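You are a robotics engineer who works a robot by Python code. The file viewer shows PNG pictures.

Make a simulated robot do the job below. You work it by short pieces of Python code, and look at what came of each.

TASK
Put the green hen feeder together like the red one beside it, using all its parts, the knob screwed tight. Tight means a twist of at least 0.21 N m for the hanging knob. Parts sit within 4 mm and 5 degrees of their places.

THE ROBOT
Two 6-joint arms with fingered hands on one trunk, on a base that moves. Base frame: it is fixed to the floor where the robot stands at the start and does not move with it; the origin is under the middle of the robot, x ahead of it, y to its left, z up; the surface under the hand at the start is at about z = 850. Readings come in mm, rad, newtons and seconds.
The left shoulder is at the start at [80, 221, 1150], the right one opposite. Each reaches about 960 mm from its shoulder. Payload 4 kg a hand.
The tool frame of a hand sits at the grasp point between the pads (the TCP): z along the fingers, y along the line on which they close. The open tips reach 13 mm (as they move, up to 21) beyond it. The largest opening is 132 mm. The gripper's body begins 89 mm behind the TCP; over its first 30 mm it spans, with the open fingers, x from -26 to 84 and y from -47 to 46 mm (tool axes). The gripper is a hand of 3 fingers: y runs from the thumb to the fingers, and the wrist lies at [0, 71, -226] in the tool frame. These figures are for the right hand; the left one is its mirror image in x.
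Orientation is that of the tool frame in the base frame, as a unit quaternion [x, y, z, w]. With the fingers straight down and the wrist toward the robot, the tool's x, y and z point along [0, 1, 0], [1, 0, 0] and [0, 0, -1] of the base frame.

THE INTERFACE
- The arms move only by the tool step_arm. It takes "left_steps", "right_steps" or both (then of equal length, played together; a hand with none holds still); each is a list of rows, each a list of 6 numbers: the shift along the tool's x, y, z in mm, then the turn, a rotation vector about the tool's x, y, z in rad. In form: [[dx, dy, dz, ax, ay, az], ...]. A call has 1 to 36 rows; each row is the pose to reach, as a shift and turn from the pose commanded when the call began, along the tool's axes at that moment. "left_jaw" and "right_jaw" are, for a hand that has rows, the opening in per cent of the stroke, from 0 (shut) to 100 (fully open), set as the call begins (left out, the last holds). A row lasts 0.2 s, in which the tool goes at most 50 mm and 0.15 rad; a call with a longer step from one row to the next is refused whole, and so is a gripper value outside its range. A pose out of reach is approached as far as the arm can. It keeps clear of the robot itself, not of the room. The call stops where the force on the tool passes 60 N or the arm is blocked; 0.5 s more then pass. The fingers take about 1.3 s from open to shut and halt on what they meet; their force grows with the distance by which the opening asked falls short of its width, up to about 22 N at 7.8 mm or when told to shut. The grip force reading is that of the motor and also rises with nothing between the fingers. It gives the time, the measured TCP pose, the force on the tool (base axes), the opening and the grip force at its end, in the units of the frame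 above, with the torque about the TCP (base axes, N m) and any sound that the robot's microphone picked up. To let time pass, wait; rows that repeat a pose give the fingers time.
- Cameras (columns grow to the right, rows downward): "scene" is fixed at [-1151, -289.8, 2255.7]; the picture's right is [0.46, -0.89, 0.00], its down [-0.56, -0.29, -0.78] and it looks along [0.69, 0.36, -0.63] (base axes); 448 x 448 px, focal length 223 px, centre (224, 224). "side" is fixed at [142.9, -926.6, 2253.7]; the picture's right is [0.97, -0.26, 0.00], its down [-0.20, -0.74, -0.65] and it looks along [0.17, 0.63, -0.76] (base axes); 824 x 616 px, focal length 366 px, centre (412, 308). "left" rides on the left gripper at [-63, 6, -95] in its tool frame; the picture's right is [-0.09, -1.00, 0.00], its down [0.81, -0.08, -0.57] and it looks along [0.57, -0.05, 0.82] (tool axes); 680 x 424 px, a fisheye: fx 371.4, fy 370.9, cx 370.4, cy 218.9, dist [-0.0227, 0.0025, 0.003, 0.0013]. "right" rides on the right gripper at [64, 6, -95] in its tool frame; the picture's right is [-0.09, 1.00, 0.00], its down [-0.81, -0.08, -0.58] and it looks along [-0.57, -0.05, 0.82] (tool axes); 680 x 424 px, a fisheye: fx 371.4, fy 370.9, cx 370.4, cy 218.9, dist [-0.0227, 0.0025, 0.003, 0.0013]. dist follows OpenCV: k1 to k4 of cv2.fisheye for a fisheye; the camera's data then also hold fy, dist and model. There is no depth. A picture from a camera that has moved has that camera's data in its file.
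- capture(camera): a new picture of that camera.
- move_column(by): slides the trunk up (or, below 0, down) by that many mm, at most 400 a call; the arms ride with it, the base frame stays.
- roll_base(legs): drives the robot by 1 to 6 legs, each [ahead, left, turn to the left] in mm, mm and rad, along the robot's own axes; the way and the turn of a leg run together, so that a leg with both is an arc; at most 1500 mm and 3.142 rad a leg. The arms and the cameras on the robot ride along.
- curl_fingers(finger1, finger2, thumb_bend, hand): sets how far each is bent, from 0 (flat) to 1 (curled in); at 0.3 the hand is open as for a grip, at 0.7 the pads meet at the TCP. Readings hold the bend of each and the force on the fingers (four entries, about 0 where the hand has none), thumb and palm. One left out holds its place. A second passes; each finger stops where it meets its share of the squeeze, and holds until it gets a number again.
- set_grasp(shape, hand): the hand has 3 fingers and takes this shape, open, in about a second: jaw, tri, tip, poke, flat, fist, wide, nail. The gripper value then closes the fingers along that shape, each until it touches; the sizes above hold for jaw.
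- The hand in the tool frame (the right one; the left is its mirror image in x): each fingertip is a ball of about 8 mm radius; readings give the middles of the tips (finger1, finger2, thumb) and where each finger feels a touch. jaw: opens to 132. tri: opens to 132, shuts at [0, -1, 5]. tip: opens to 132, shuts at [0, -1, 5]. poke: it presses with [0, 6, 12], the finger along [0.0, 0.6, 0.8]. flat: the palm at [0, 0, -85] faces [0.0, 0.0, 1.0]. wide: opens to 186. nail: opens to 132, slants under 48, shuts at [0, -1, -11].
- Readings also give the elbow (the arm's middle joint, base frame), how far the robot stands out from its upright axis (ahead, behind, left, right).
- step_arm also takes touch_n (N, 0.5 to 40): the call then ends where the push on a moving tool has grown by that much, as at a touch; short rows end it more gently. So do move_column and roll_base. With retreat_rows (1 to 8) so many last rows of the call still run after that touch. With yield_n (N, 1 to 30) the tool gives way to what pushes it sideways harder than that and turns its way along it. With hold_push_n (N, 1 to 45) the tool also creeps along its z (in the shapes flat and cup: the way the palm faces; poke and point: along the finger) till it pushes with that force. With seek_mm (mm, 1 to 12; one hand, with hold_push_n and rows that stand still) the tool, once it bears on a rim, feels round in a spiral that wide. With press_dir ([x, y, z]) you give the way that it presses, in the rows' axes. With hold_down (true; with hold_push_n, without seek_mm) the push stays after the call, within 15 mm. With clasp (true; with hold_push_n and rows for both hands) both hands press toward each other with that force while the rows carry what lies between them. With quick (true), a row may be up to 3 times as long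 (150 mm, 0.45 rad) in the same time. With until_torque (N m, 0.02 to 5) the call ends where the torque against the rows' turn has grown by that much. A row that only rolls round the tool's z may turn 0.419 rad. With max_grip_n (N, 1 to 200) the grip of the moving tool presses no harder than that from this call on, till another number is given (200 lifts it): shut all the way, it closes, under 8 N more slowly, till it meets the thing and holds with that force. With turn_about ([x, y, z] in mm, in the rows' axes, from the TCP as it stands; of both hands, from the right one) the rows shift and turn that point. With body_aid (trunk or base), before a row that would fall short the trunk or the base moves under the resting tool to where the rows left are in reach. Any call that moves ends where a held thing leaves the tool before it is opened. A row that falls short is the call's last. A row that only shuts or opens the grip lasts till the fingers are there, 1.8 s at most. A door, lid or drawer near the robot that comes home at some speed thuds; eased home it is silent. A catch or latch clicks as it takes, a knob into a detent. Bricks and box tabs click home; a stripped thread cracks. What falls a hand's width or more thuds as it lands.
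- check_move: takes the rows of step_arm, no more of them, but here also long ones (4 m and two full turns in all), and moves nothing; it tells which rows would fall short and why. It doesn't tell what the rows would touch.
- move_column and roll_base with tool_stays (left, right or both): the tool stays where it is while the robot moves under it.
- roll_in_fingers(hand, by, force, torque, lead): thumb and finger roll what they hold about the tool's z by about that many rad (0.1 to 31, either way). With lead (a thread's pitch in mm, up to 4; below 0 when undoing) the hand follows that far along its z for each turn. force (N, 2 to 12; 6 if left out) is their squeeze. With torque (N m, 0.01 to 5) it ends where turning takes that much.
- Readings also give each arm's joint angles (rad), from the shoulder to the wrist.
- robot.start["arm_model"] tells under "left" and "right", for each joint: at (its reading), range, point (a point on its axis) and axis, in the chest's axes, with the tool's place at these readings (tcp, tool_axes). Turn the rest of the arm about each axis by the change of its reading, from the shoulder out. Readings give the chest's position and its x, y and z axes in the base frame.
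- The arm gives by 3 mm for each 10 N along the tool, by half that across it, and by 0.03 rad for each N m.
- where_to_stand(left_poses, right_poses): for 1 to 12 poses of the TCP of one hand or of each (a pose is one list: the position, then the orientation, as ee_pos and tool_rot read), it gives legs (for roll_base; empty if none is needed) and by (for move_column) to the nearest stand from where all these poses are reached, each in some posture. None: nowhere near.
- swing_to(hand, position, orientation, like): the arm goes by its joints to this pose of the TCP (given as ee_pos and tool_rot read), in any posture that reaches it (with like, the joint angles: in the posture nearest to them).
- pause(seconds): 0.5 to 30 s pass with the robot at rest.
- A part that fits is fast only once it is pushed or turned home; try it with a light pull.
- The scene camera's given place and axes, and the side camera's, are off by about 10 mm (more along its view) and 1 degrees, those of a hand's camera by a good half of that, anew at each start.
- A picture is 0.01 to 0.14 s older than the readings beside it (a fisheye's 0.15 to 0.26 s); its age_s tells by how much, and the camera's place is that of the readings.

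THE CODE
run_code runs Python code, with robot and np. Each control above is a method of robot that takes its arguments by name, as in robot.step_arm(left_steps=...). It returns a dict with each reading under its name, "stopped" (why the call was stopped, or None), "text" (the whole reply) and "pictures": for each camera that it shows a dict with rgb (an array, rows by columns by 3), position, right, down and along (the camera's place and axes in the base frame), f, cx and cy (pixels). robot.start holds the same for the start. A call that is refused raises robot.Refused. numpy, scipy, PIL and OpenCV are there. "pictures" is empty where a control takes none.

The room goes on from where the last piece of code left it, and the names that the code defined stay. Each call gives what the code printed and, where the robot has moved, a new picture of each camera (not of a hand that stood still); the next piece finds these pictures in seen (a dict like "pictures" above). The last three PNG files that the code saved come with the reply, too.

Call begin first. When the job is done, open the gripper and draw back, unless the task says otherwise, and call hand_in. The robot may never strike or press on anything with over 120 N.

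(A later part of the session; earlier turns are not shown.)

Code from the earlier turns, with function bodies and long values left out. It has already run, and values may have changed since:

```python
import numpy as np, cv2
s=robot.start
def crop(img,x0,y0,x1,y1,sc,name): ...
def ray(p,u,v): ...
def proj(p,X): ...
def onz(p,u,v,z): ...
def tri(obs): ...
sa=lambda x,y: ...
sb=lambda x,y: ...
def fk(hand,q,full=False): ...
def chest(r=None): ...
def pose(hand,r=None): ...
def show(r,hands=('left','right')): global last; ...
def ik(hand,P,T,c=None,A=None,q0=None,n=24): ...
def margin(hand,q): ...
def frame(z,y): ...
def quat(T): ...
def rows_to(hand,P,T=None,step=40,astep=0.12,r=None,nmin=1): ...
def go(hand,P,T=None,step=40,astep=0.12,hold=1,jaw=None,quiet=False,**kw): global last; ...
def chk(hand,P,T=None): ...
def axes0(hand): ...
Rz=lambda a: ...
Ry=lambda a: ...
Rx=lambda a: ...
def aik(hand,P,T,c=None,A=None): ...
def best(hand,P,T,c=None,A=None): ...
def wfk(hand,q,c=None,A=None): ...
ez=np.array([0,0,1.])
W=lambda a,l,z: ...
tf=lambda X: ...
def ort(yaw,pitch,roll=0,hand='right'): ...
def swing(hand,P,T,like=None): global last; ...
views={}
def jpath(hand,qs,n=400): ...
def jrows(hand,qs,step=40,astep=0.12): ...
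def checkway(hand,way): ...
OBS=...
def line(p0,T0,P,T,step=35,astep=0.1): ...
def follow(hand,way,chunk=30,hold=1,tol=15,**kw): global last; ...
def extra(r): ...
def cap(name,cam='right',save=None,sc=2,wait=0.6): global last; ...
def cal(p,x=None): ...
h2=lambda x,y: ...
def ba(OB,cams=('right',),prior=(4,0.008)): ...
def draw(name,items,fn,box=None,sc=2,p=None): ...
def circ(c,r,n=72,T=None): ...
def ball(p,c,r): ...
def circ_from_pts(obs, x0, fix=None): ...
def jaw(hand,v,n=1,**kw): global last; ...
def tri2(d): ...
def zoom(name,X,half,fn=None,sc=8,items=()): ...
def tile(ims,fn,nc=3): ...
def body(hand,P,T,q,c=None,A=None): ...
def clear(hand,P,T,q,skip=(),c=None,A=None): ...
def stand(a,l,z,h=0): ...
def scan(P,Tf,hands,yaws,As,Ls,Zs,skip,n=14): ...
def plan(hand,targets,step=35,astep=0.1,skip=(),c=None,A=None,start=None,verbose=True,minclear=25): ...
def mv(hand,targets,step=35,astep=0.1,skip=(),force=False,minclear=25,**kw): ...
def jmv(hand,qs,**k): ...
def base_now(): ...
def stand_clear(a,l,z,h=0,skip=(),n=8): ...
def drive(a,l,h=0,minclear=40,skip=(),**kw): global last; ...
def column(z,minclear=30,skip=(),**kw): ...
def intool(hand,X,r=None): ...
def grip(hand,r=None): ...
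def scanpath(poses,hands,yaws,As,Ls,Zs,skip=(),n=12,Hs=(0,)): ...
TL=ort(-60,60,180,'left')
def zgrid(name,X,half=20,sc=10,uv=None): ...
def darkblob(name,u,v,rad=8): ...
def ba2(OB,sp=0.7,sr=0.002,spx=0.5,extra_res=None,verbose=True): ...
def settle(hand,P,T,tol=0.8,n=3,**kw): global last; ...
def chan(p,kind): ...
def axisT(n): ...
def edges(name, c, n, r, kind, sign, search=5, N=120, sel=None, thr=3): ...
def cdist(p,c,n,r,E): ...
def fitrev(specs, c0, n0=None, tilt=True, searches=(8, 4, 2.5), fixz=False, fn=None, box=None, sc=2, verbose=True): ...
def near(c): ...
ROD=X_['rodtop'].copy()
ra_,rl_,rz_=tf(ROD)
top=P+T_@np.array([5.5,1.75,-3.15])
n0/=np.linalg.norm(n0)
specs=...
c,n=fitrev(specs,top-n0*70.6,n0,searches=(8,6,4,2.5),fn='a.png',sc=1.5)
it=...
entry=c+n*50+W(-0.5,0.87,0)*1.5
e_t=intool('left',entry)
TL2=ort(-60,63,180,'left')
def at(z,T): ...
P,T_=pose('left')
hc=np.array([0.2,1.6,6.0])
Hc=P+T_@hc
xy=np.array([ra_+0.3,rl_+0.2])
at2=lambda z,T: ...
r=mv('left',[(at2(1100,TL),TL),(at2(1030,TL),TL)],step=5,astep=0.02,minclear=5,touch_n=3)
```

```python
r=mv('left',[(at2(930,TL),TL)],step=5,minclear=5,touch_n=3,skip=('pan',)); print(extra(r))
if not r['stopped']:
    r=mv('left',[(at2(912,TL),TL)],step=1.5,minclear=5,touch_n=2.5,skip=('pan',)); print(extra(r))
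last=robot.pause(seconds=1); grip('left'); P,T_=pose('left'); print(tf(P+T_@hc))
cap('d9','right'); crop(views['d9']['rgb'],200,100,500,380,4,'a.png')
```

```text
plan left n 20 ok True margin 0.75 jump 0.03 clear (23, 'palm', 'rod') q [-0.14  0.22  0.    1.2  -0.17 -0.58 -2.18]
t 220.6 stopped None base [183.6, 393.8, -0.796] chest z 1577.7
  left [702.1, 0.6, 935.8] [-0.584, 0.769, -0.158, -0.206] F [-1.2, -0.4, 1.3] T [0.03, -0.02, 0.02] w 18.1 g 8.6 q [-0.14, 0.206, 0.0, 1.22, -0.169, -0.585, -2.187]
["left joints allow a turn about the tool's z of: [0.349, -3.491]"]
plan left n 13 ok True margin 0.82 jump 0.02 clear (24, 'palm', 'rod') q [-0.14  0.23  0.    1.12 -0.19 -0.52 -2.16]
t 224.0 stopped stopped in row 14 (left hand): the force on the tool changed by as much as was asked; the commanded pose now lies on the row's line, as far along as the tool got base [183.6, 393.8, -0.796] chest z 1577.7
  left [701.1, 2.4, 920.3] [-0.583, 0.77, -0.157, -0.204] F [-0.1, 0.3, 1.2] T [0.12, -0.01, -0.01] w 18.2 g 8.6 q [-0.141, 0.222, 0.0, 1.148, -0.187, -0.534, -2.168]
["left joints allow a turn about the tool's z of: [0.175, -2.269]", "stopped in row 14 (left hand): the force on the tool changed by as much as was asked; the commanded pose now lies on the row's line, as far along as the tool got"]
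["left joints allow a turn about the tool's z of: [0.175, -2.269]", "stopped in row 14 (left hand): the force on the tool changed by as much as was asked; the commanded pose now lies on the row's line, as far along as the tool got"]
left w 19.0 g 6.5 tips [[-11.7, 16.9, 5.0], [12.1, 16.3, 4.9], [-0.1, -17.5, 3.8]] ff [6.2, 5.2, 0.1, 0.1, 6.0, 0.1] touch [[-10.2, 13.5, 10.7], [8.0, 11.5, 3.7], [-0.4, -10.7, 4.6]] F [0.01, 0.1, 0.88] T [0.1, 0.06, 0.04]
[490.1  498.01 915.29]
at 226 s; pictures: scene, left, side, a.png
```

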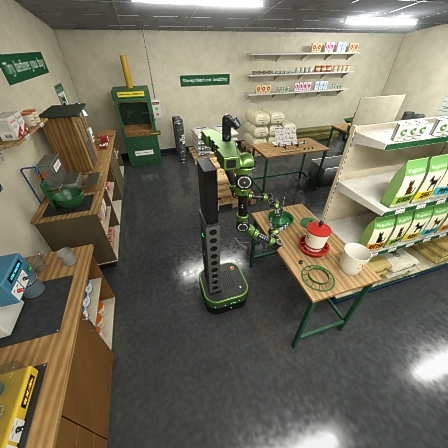

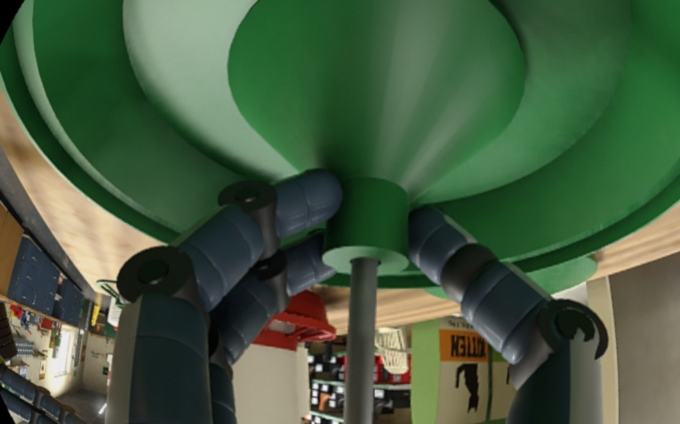

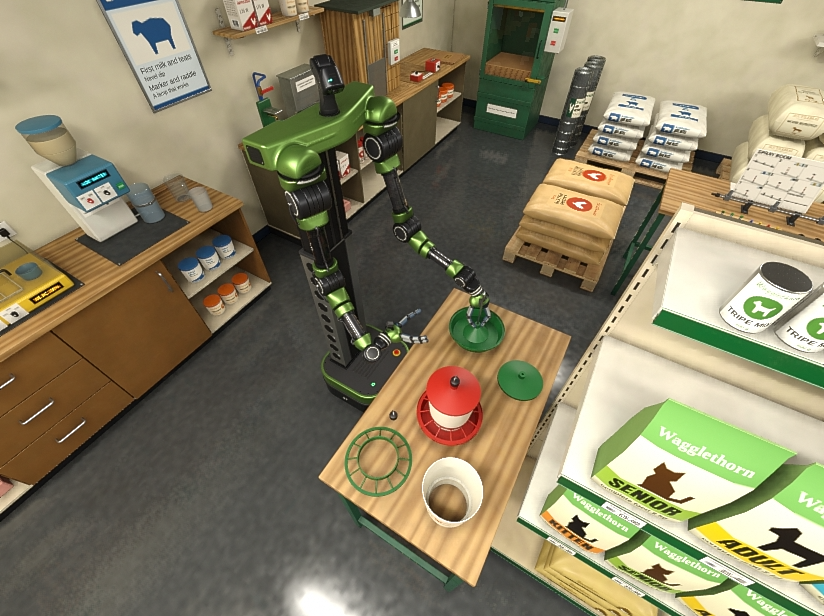

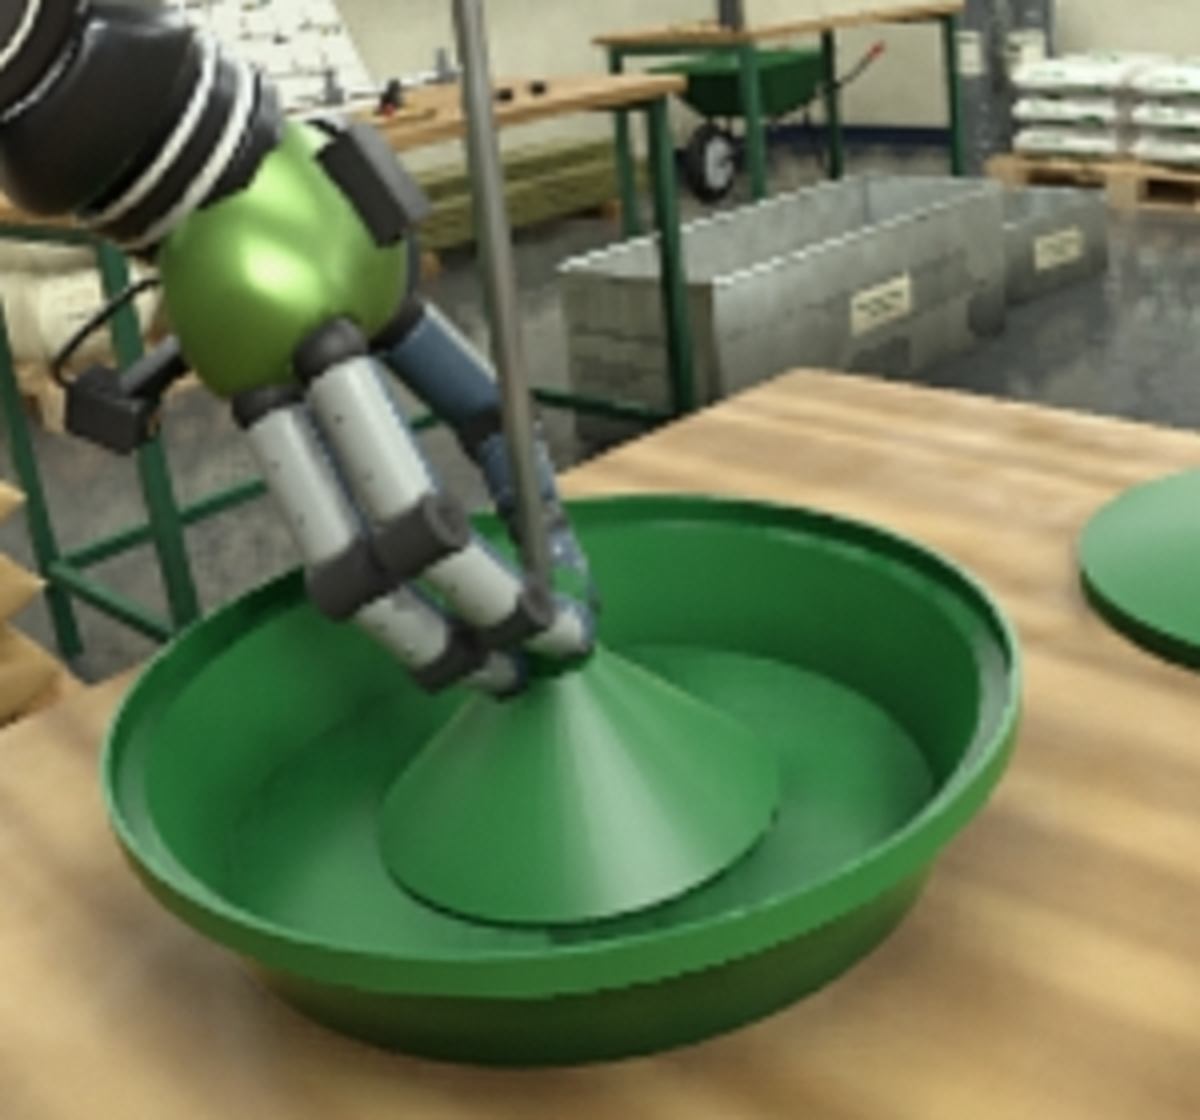

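```python
jaw('left',45,n=2)
P,T_=pose('left')
mv('left',[(P-T_[:,2]*40,TL),(P-T_[:,2]*130,TL)],step=15,minclear=5,skip=('pan',))
cap('e1','left',save='a.png'); cap('e2','right',save='b.png',wait=0)
```

```text
left jaw 45 w 59.2 g 0.1 tips [[-11.9, 37.4, 5.3], [11.9, 36.9, 4.9], [0.2, -38.7, 3.9]] ff [0.0, 0.1, 0.0, 0.0, 0.1, 0.0] bend [0.52, 0.52, 0.52] F [1.1, 0.8, -0.6] ["left joints allow a turn about the tool's z of: [0.175, -2.269]"]
plan left n 9 ok True margin 0.59 jump 0.06 clear (31, 'palm', 'rod') q [-0.01  0.08  0.    1.66 -0.   -0.89 -2.41]
t 229.5 stopped None base [183.6, 393.8, -0.796] chest z 1577.7
  left [719.9, 64.4, 1029.6] [-0.586, 0.769, -0.154, -0.205] F [-1.3, 0.0, 0.5] T [0.02, -0.02, -0.02] w 59.4 g 0.2 q [-0.017, 0.08, 0.0, 1.66, -0.003, -0.897, -2.41]
at 230 s; pictures: scene, left, side, a.png, b.png
```

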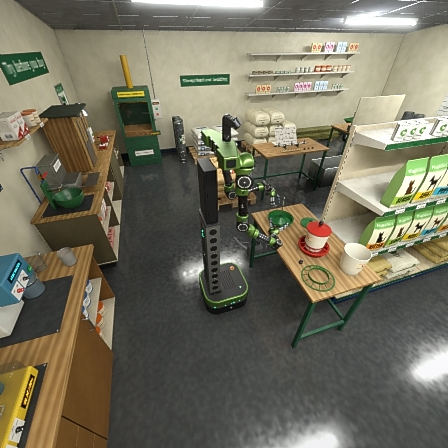

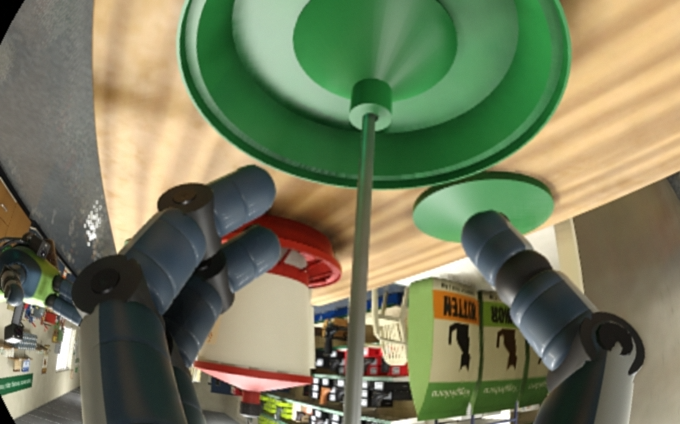

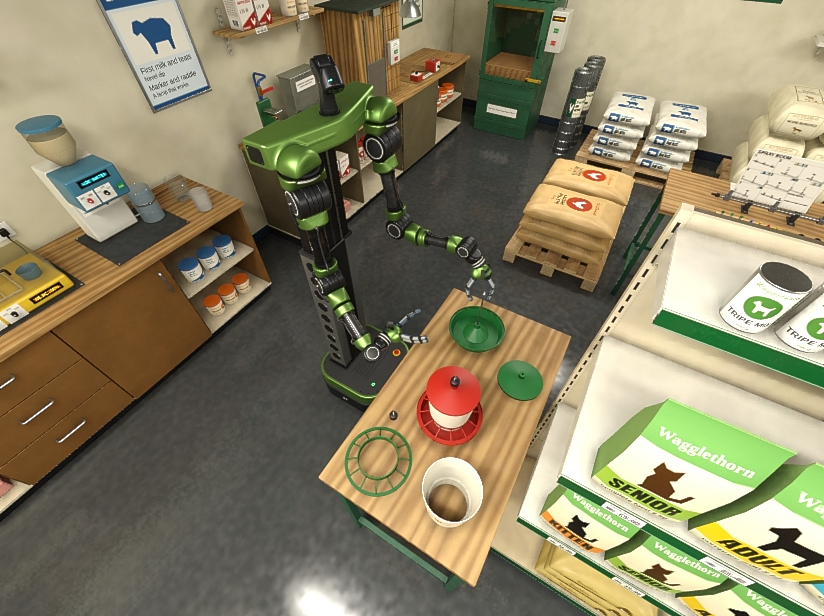

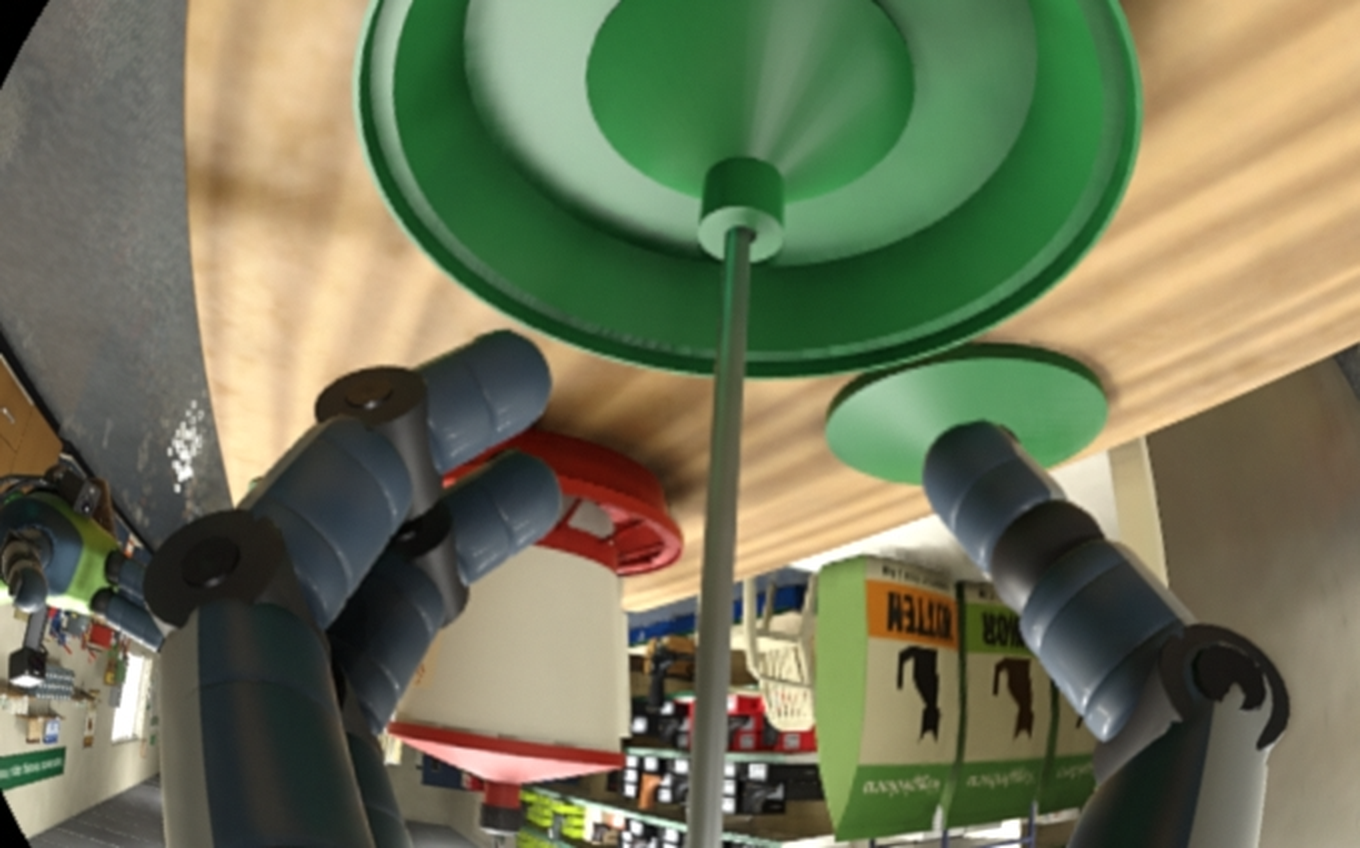

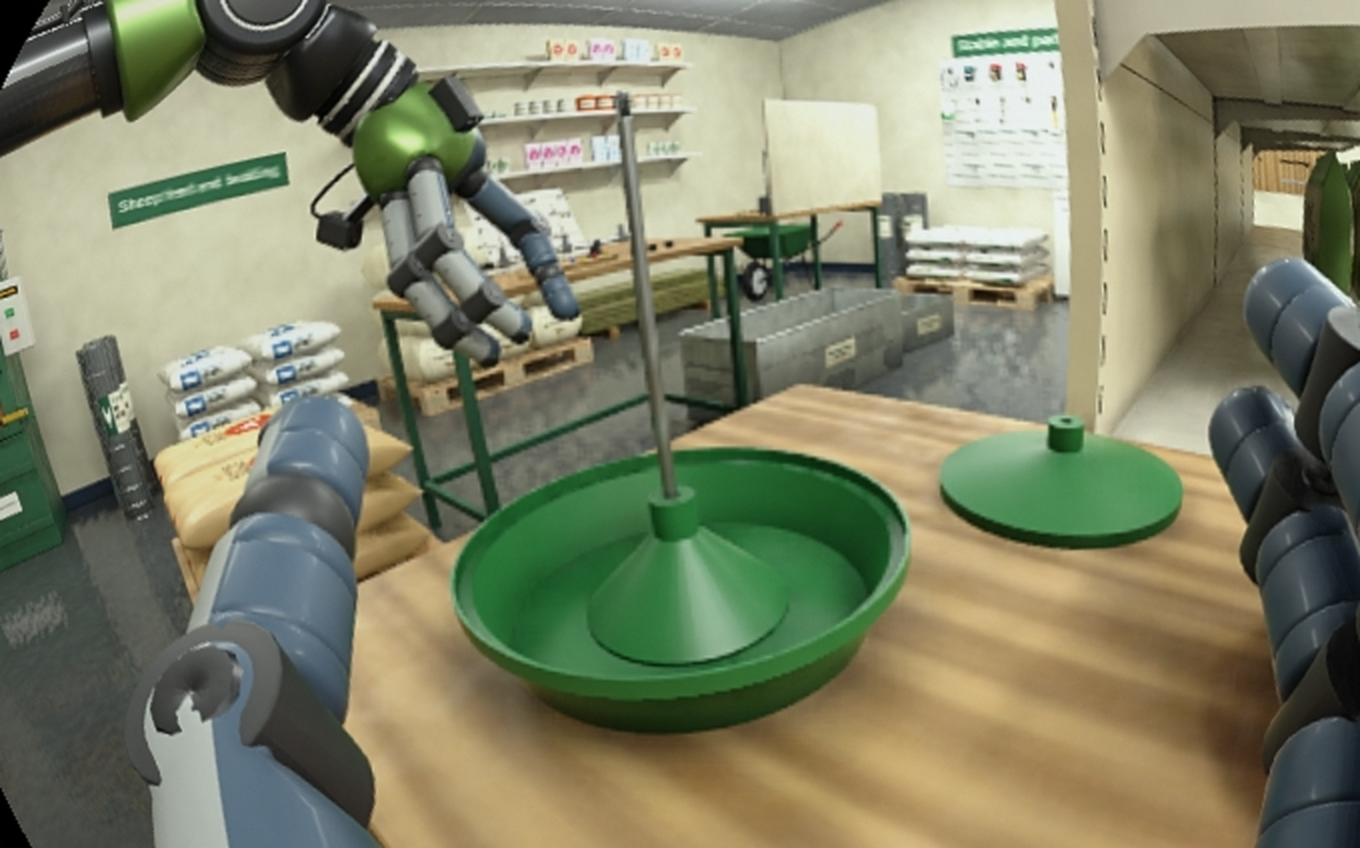

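```python
c,n=fitrev([('v7',3,125.5,'green',-1,None),('r1',3,125.5,'green',-1,None),('v6',3,125.5,'green',-1,lambda X,U,p:U[0]<600)],W(421,-222,850),tilt=False,fn='a.png',sc=1.5)
RING=c.copy(); ga,gl,_=tf(c)
print(circ_from_pts([('v7',[(717,475),(922,262),(1126,470),(925,682)]),('v6',[(1088,370),(1185,291)])],[ga,gl,880,75],{0:ga,1:gl}))
print('collar bottom',circ_from_pts([('v6',[(1079,420),(1100,495),(1160,555),(1230,587)])],[ga,gl,868,76],{0:ga,1:gl,3:76}))
p=cal(views['v7']); az=[]
for x,y in [(862,195),(1001,211),(1114,296),(1171,426),(1161,567),(1084,686),(955,753),(810,744),(686,658),(623,520),(643,372),(728,250)]:
    X=tf(onz(p,*h2(x,y),855))-[ga,gl,0]; az.append(np.degrees(np.arctan2(X[1],X[0]))); 
print(np.round(az,1),np.round(np.array(az)%30,1))
print('bin',tf(onz(cal({**s['pictures']['right'],'cam':None}),370,218,0)))
```

```text
fit c [ 421.31 -221.24  849.91] tilt deg (a,l) [0. 0.] n [120, 68, 44] med res 0.3
(array([ 421.31, -221.24,  883.23,   76.39]), np.float64(0.72))
collar bottom (array([ 421.31, -221.24,  862.05,   76.  ]), np.float64(1.95))
[   0.1  -29.7  -60.   -90.3 -120.3 -150.1  179.7  149.9  119.6   89.9   60.4   30.3] [ 0.1  0.3  0.  29.7 29.7 29.9 29.7 29.9 29.6 29.9  0.4  0.3]
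bin [ 880.09 -606.3     0.  ]
at 230 s; pictures: a.png
```

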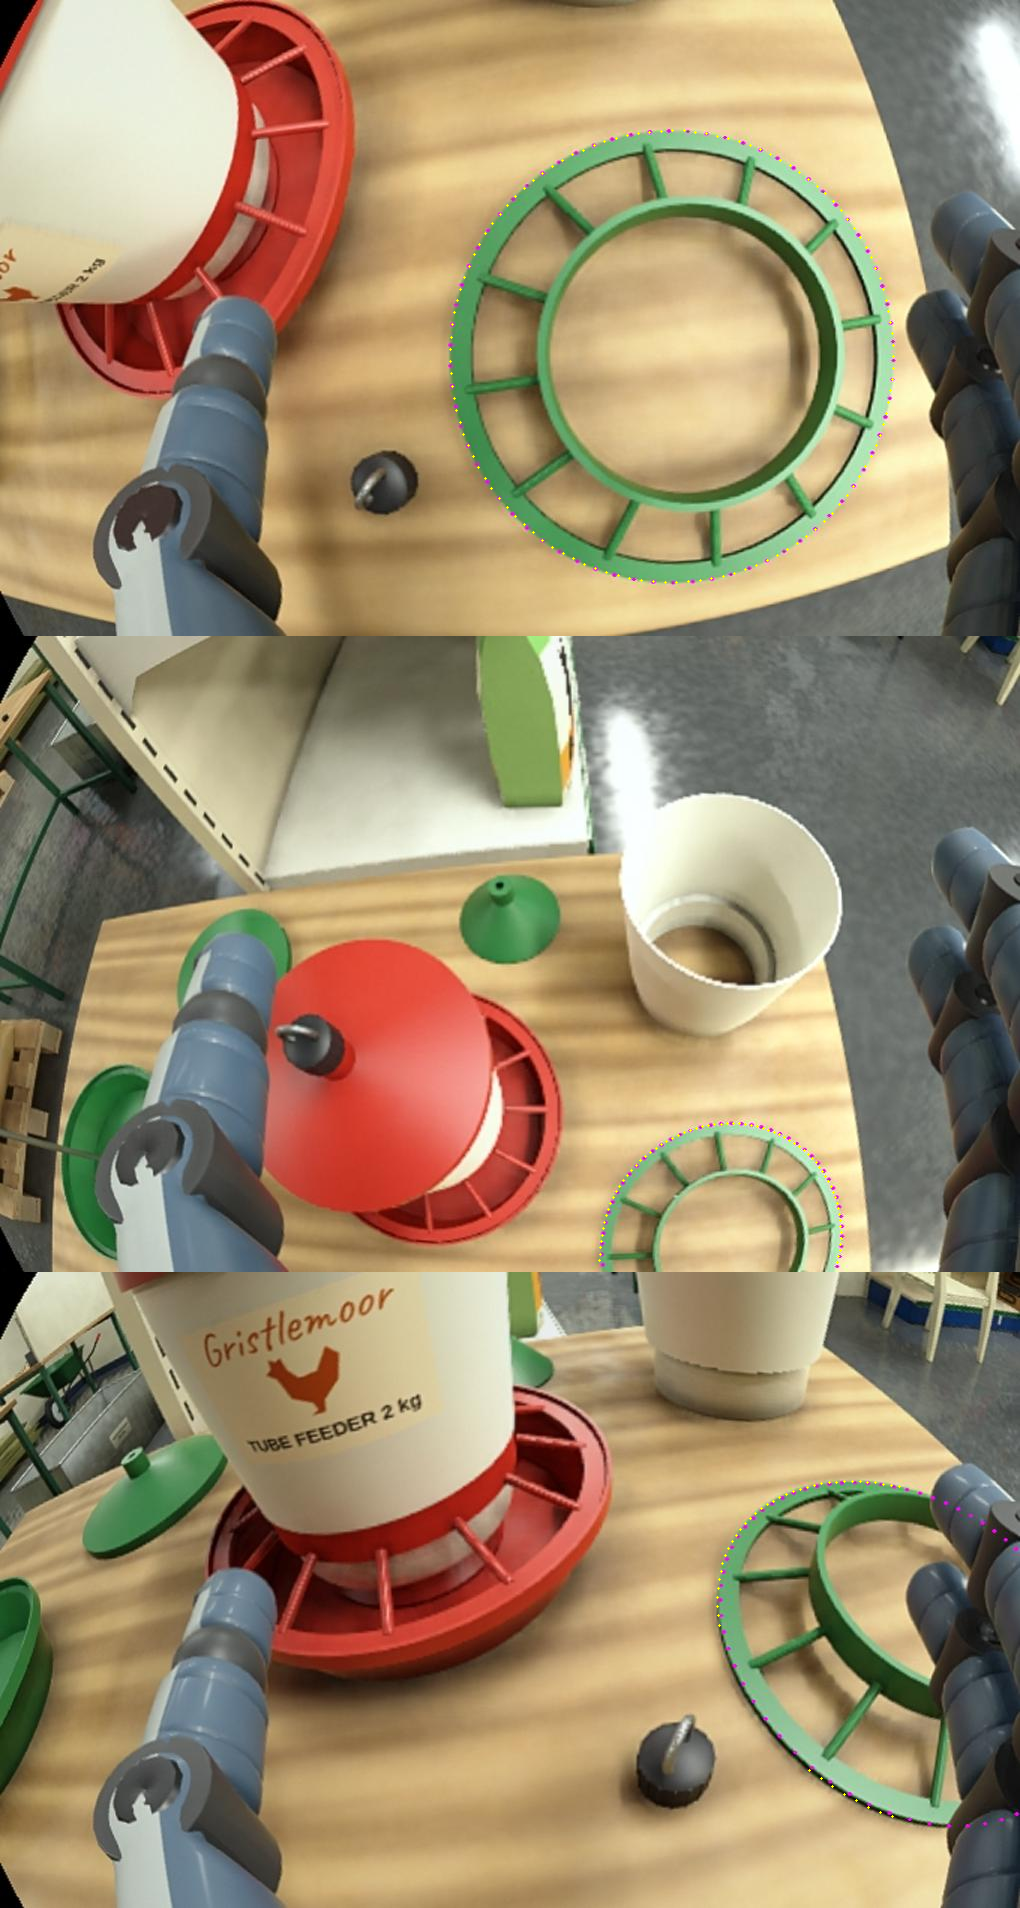

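```python
OBS.update(red=(571,62,98,850,1105),redknob=(571,62,18,850,1175),redpan=(571,62,130,850,903),hop=(709,-223,93,850,1053),knob=(380,-50,17,850,900),rod=(491,498,5,850,1140),pan=(491,498,130,850,903),ring=(421,-221,126,850,884))
TG=ort(-41,60,180,'left')
mv('left',[(W(400,570,1060),TL),(W(370,520,1080),TG)],step=25)
last=robot.set_grasp(shape='wide',hand='left'); print(last['left_fingertips'])
drive(-215,400); drive(-215,-310)
mv('left',[(W(415,-215,990),TG)],step=25)
cap('f1','left'); cap('f2','right',wait=0); print(last['left_fingertips'])
it=[(circ(W(ga,gl,z),r_,72),(255,0,255)) for z,r_ in((853,125.5),(883.2,76.3))]
draw('f1',it,'a.png'); draw('f2',it,'b.png')
```

```text
plan left n 7 ok True margin 0.53 jump 0.17 clear (103, 'palm', 'rod') q [-0.26 -0.14  0.    2.03 -0.47 -1.18 -1.81]
t 232.1 stopped None base [183.6, 393.8, -0.796] chest z 1578.1
  left [630.7, 101.2, 1081.4] [0.702, -0.664, 0.189, 0.177] F [0.1, 0.1, -0.7] T [0.0, -0.01, -0.02] w 59.4 g 0.0 q [-0.272, -0.143, 0.0, 2.046, -0.466, -1.185, -1.81]
[[-11.7, 99.8, -10.9], [12.0, 101.3, -11.2], [0.4, -99.8, -11.8]]
{'left': ((141, 'palm', 'rod'), array([ 302.,  513., 1084.])), 'right': ((113, 'fore', 'table'), array([ 253.,  264., 1062.]))}
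t 234.8 stopped None base [133.5, 432.1, -0.794] chest z 1578.8
  left [581.4, 139.5, 1081.2] [0.701, -0.665, 0.188, 0.177] F [0.2, 1.0, -0.7] T [0.0, 0.0, -0.01] w 186.1 g 0.1 q [-0.272, -0.141, 0.0, 2.044, -0.463, -1.185, -1.813]
  right [370.0, 0.4, 1059.0] [0.608, -0.03, 0.792, 0.036] F [0.4, 0.7, 0.2] T [-0.03, 0.0, 0.04] w 131.5 g 0.1 q [0.384, -0.072, 0.0, 1.133, 1.639, -1.864, -0.649]
(array([-214.57,  398.11]), 0.0) []
{'left': ((183, 'palm', 'red'), array([ 304., -197., 1085.])), 'right': ((143, 'fore', 'ring'), array([ 254., -446., 1062.]))}
t 238.8 stopped None base [-372.9, -64.0, -0.794] chest z 1577.2
  left [74.6, -357.6, 1082.1] [0.701, -0.664, 0.189, 0.176] F [0.1, 0.2, 0.7] T [-0.02, -0.03, 0.0] w 186.1 g 0.0 q [-0.271, -0.143, 0.0, 2.046, -0.463, -1.185, -1.815]
  right [-137.9, -496.9, 1059.5] [0.608, -0.03, 0.793, 0.036] F [-1.1, 0.3, -0.8] T [0.02, -0.04, -0.01] w 131.5 g 0.1 q [0.382, -0.073, 0.0, 1.136, 1.639, -1.864, -0.648]
(array([-215.76, -310.8 ]), 0.0) []
plan left n 6 ok True margin 0.61 jump 0.11 clear (129, 'cam', 'ring') q [-0.24  0.13  0.    1.47 -0.53 -0.91 -1.67]
t 240.6 stopped None base [-372.5, -63.7, -0.794] chest z 1578.4
  left [139.3, -445.3, 990.5] [0.705, -0.661, 0.188, 0.176] F [0.5, 0.8, 0.7] T [-0.01, 0.0, 0.02] w 186.1 g 0.1 q [-0.246, 0.127, 0.0, 1.482, -0.529, -0.922, -1.674]
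[[-11.5, 102.5, -11.9], [11.7, 102.0, -12.4], [-0.2, -102.9, -14.5]]
at 241 s; pictures: scene, right, left, side, a.png, b.png
```

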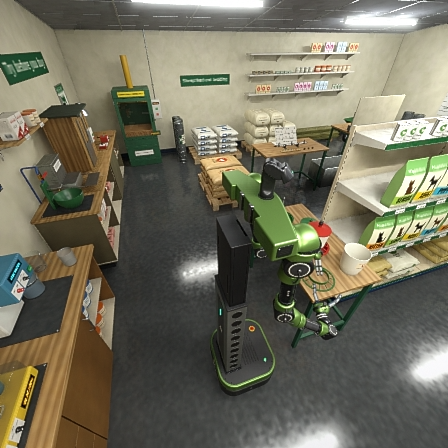

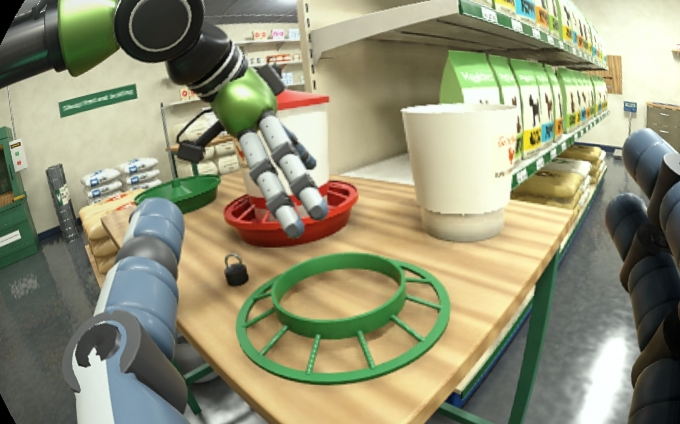

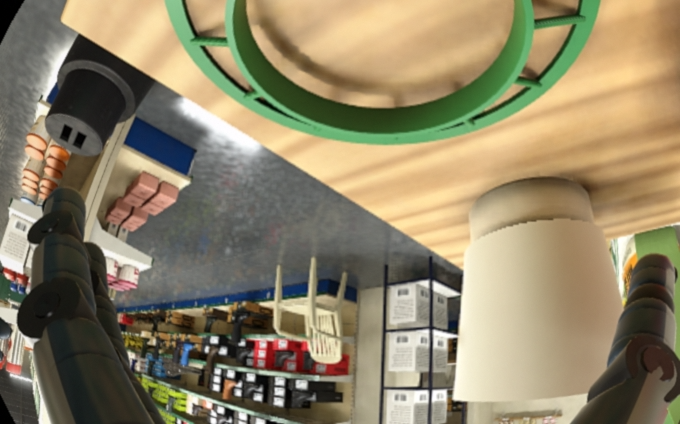

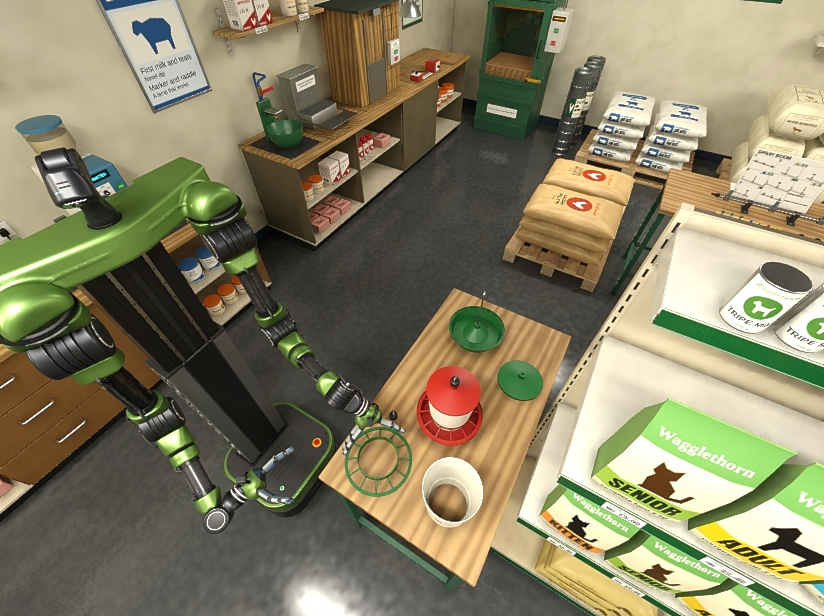

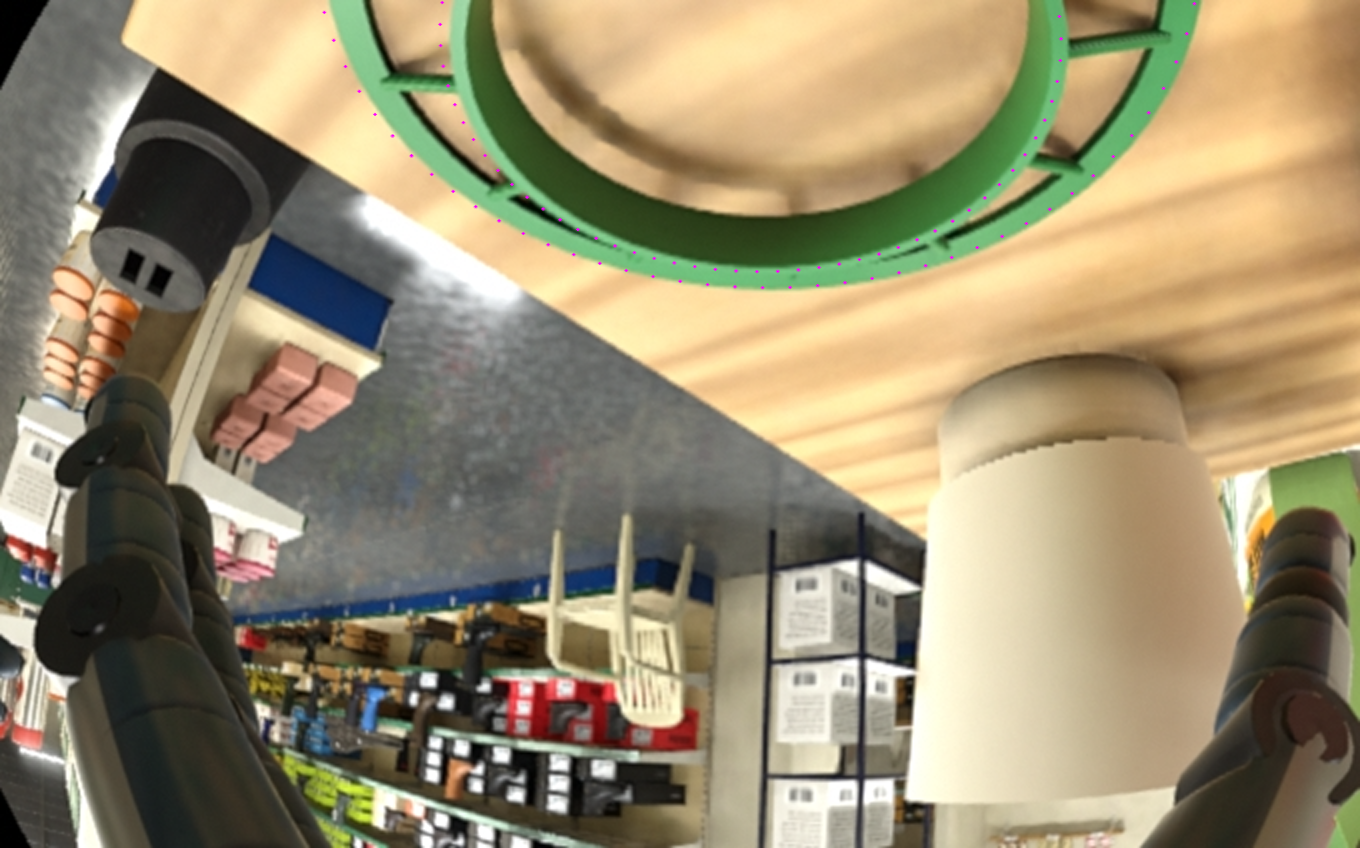

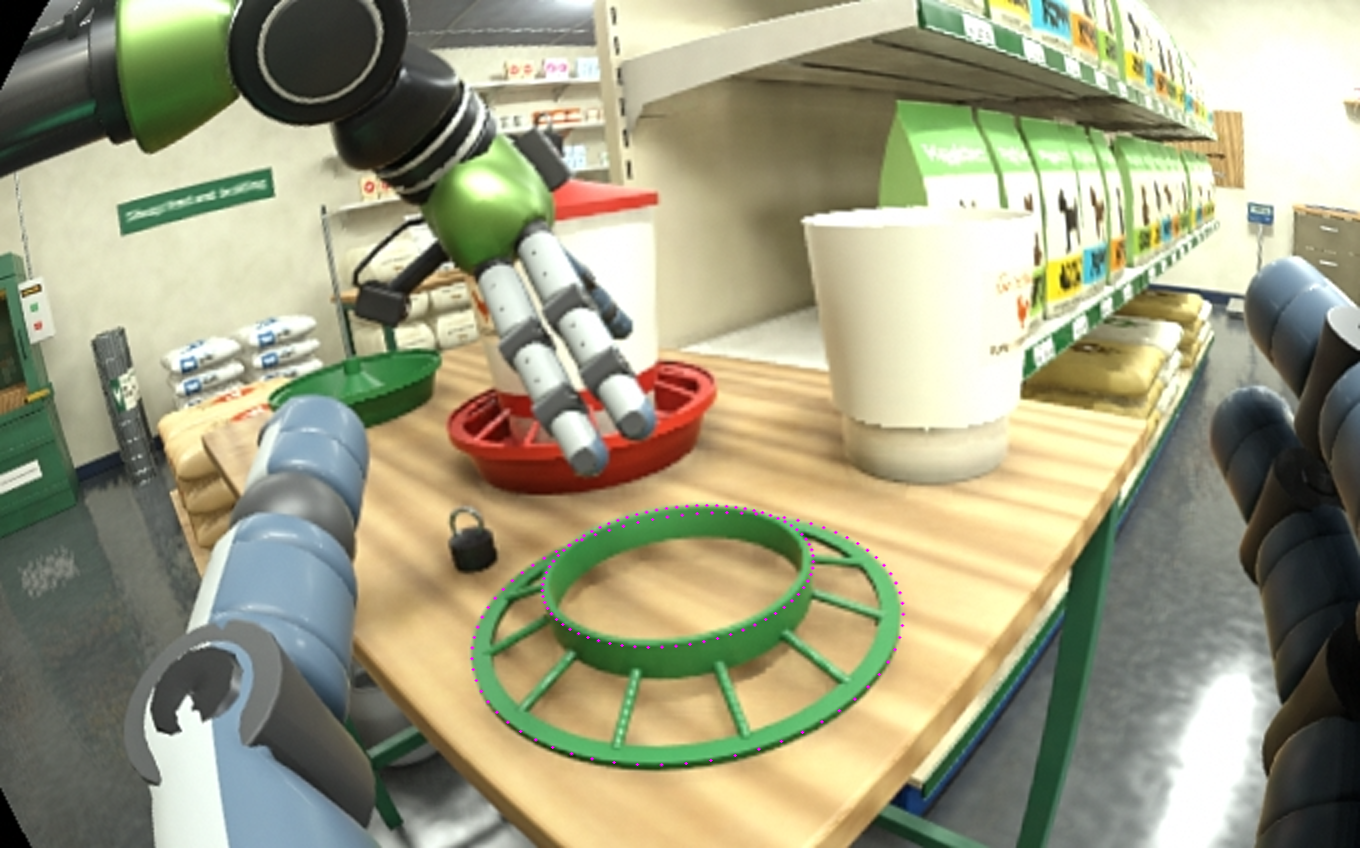

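```python
c,n=fitrev([('f1',3,125.5,'green',-1,None),('f2',2,125.5,'green',-1,None)],W(ga,gl,850),tilt=False,fixz=True)
ga,gl,_=tf(c)
jaw('left',91,n=2)
Pg=W(ga,gl,874)-TG@np.array([0,0,-1.])
mv('left',[(Pg+ez*40,TG)],step=20,skip=('ring',),minclear=15)
r=mv('left',[(Pg,TG)],step=5,skip=('ring',),minclear=10,touch_n=3); settle('left',Pg,TG,n=1); grip('left')
cap('f3','left',save='a.png'); cap('f4','right',wait=0); crop(views['f4']['rgb'],200,160,480,400,4,'b.png')
```

```text
fit c [ 422.57 -219.49  850.  ] tilt deg (a,l) [0. 0.] n [67, 86] med res 0.4
left jaw 91 w 169.2 g 0.0 tips [[-11.3, 91.8, -7.8], [11.7, 91.7, -7.4], [0.0, -94.2, -8.2]] ff [0.1, 0.0, 0.1, 0.1, 0.0, 0.0] bend [0.13, 0.13, 0.31] F [-0.2, 0.3, 0.2] ["left joints allow a turn about the tool's z of: [0.698, -5.236]"]
plan left n 4 ok True margin 1.11 jump 0.09 clear (86, 'cam', 'table') q [-0.25  0.2   0.    1.15 -0.67 -0.71 -1.46]
t 243.9 stopped None base [-372.5, -63.7, -0.794] chest z 1578.4
  left [137.3, -457.6, 911.7] [0.701, -0.664, 0.189, 0.179] F [-0.5, 0.1, -0.1] T [0.0, -0.04, -0.02] w 171.1 g 0.1 q [-0.255, 0.199, 0.0, 1.159, -0.665, -0.707, -1.473]
plan left n 8 ok True margin 0.91 jump 0.04 clear (46, 'cam', 'table') q [-0.25  0.26  0.    0.94 -0.81 -0.6  -1.3 ]
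t 246.0 stopped None base [-372.5, -63.6, -0.794] chest z 1578.4
  left [141.2, -454.7, 873.7] [0.704, -0.661, 0.19, 0.179] F [0.7, -0.1, -0.1] T [-0.03, -0.02, -0.03] w 171.1 g 0.1 q [-0.25, 0.253, 0.0, 0.962, -0.792, -0.6, -1.312]
settle err [ 0.04 -0.21 -0.53] [-0.14 -0.42 -0.13]
left w 171.1 g 0.1 tips [[-11.6, 92.9, -7.9], [11.8, 92.8, -7.4], [0.0, -94.2, -8.2]] ff [0.1, 0.0, 0.0, 0.1, 0.0, 0.1] touch None F [-0.54, 0.05, 0.08] T [0.05, -0.03, 0.0]
at 248 s; pictures: scene, left, side, a.png, b.png
```

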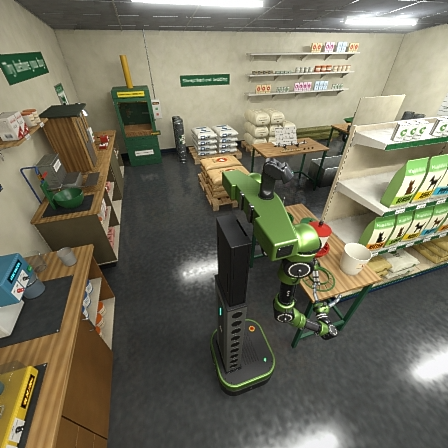

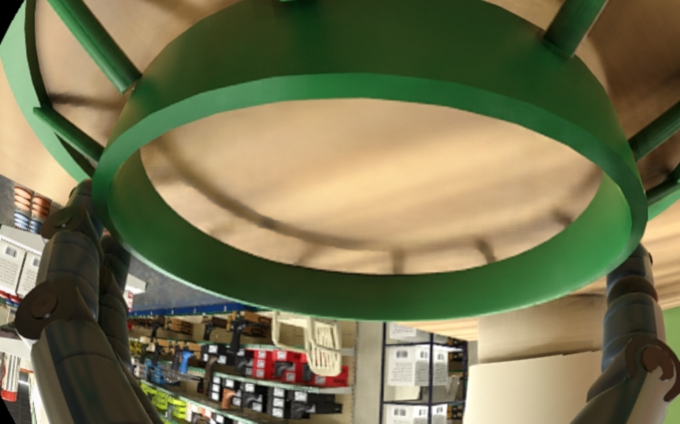

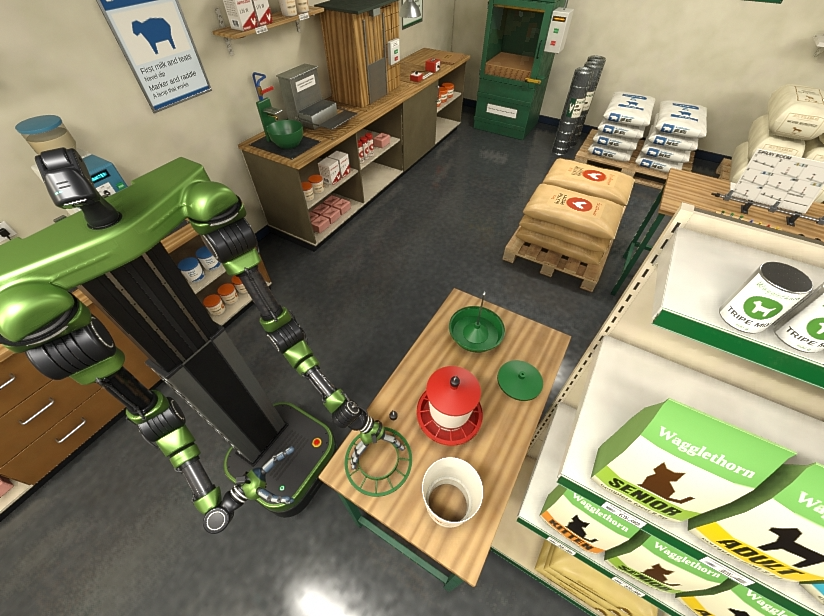

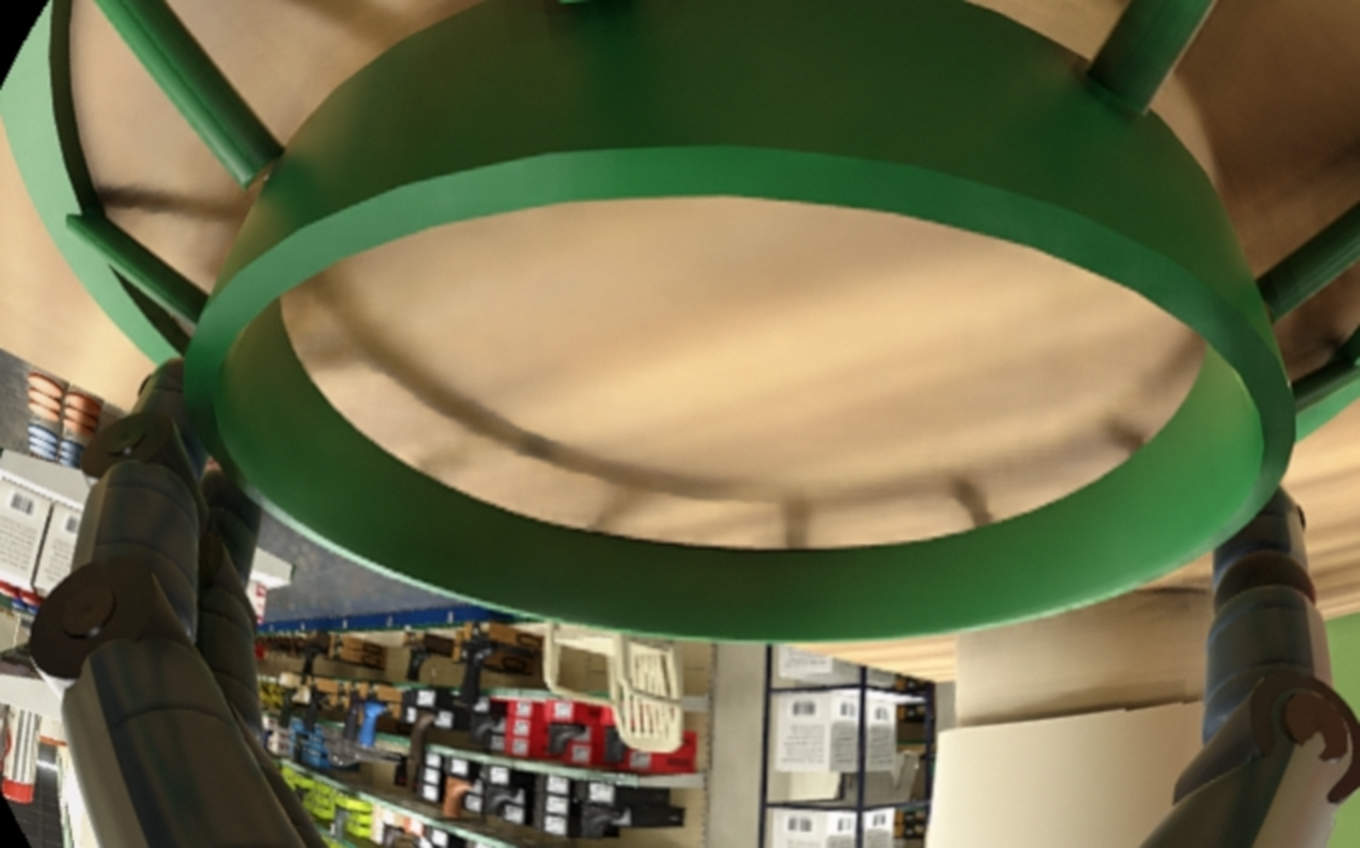

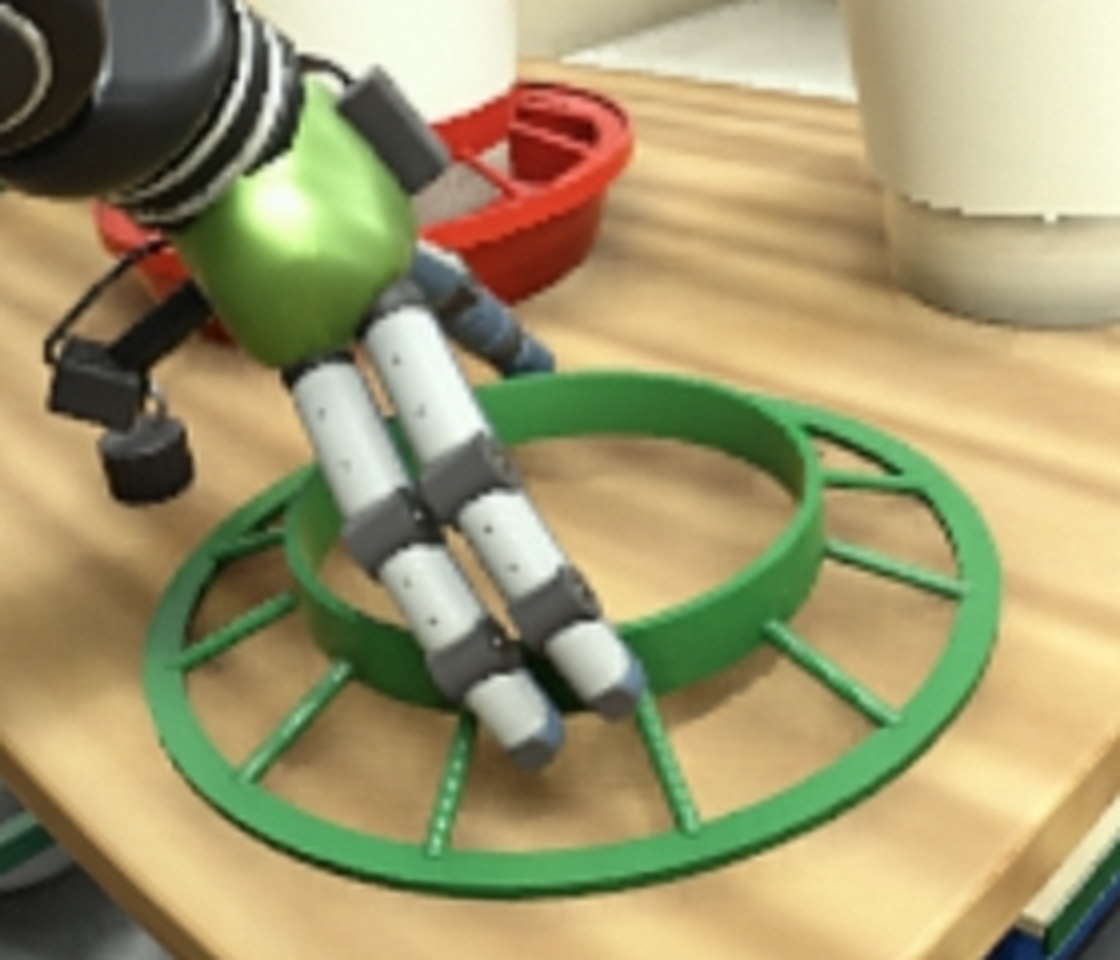

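```python
jaw('left',0,n=3,max_grip_n=12); last=robot.pause(seconds=1); grip('left'); print(last['left_bend'])
cap('f5','right',wait=0); crop(views['f5']['rgb'],200,160,480,400,4,'b.png')
```

```text
left jaw 0 w 155.4 g 4.9 tips [[-12.5, 87.3, -2.9], [12.2, 84.7, -2.1], [0.0, -86.3, -2.8]] ff [3.5, 2.2, 0.1, 0.1, 6.4, 0.0] bend [0.18, 0.19, 0.31] F [0.9, 1.2, 1.6] ["left joints allow a turn about the tool's z of: [0.524, -2.094]"]
left w 155.7 g 5.7 tips [[-12.5, 87.3, -2.9], [12.2, 84.7, -2.1], [0.0, -86.3, -2.8]] ff [3.3, 2.3, 0.0, 0.1, 6.4, 0.1] touch [[-10.9, 75.0, -19.8], [9.6, 77.3, -8.6], [-0.4, -73.7, -14.4]] F [0.73, -0.13, 2.4] T [0.01, -0.05, 0.01]
[0.18, 0.2, 0.31]
at 251 s; pictures: scene, left, side, b.png
```

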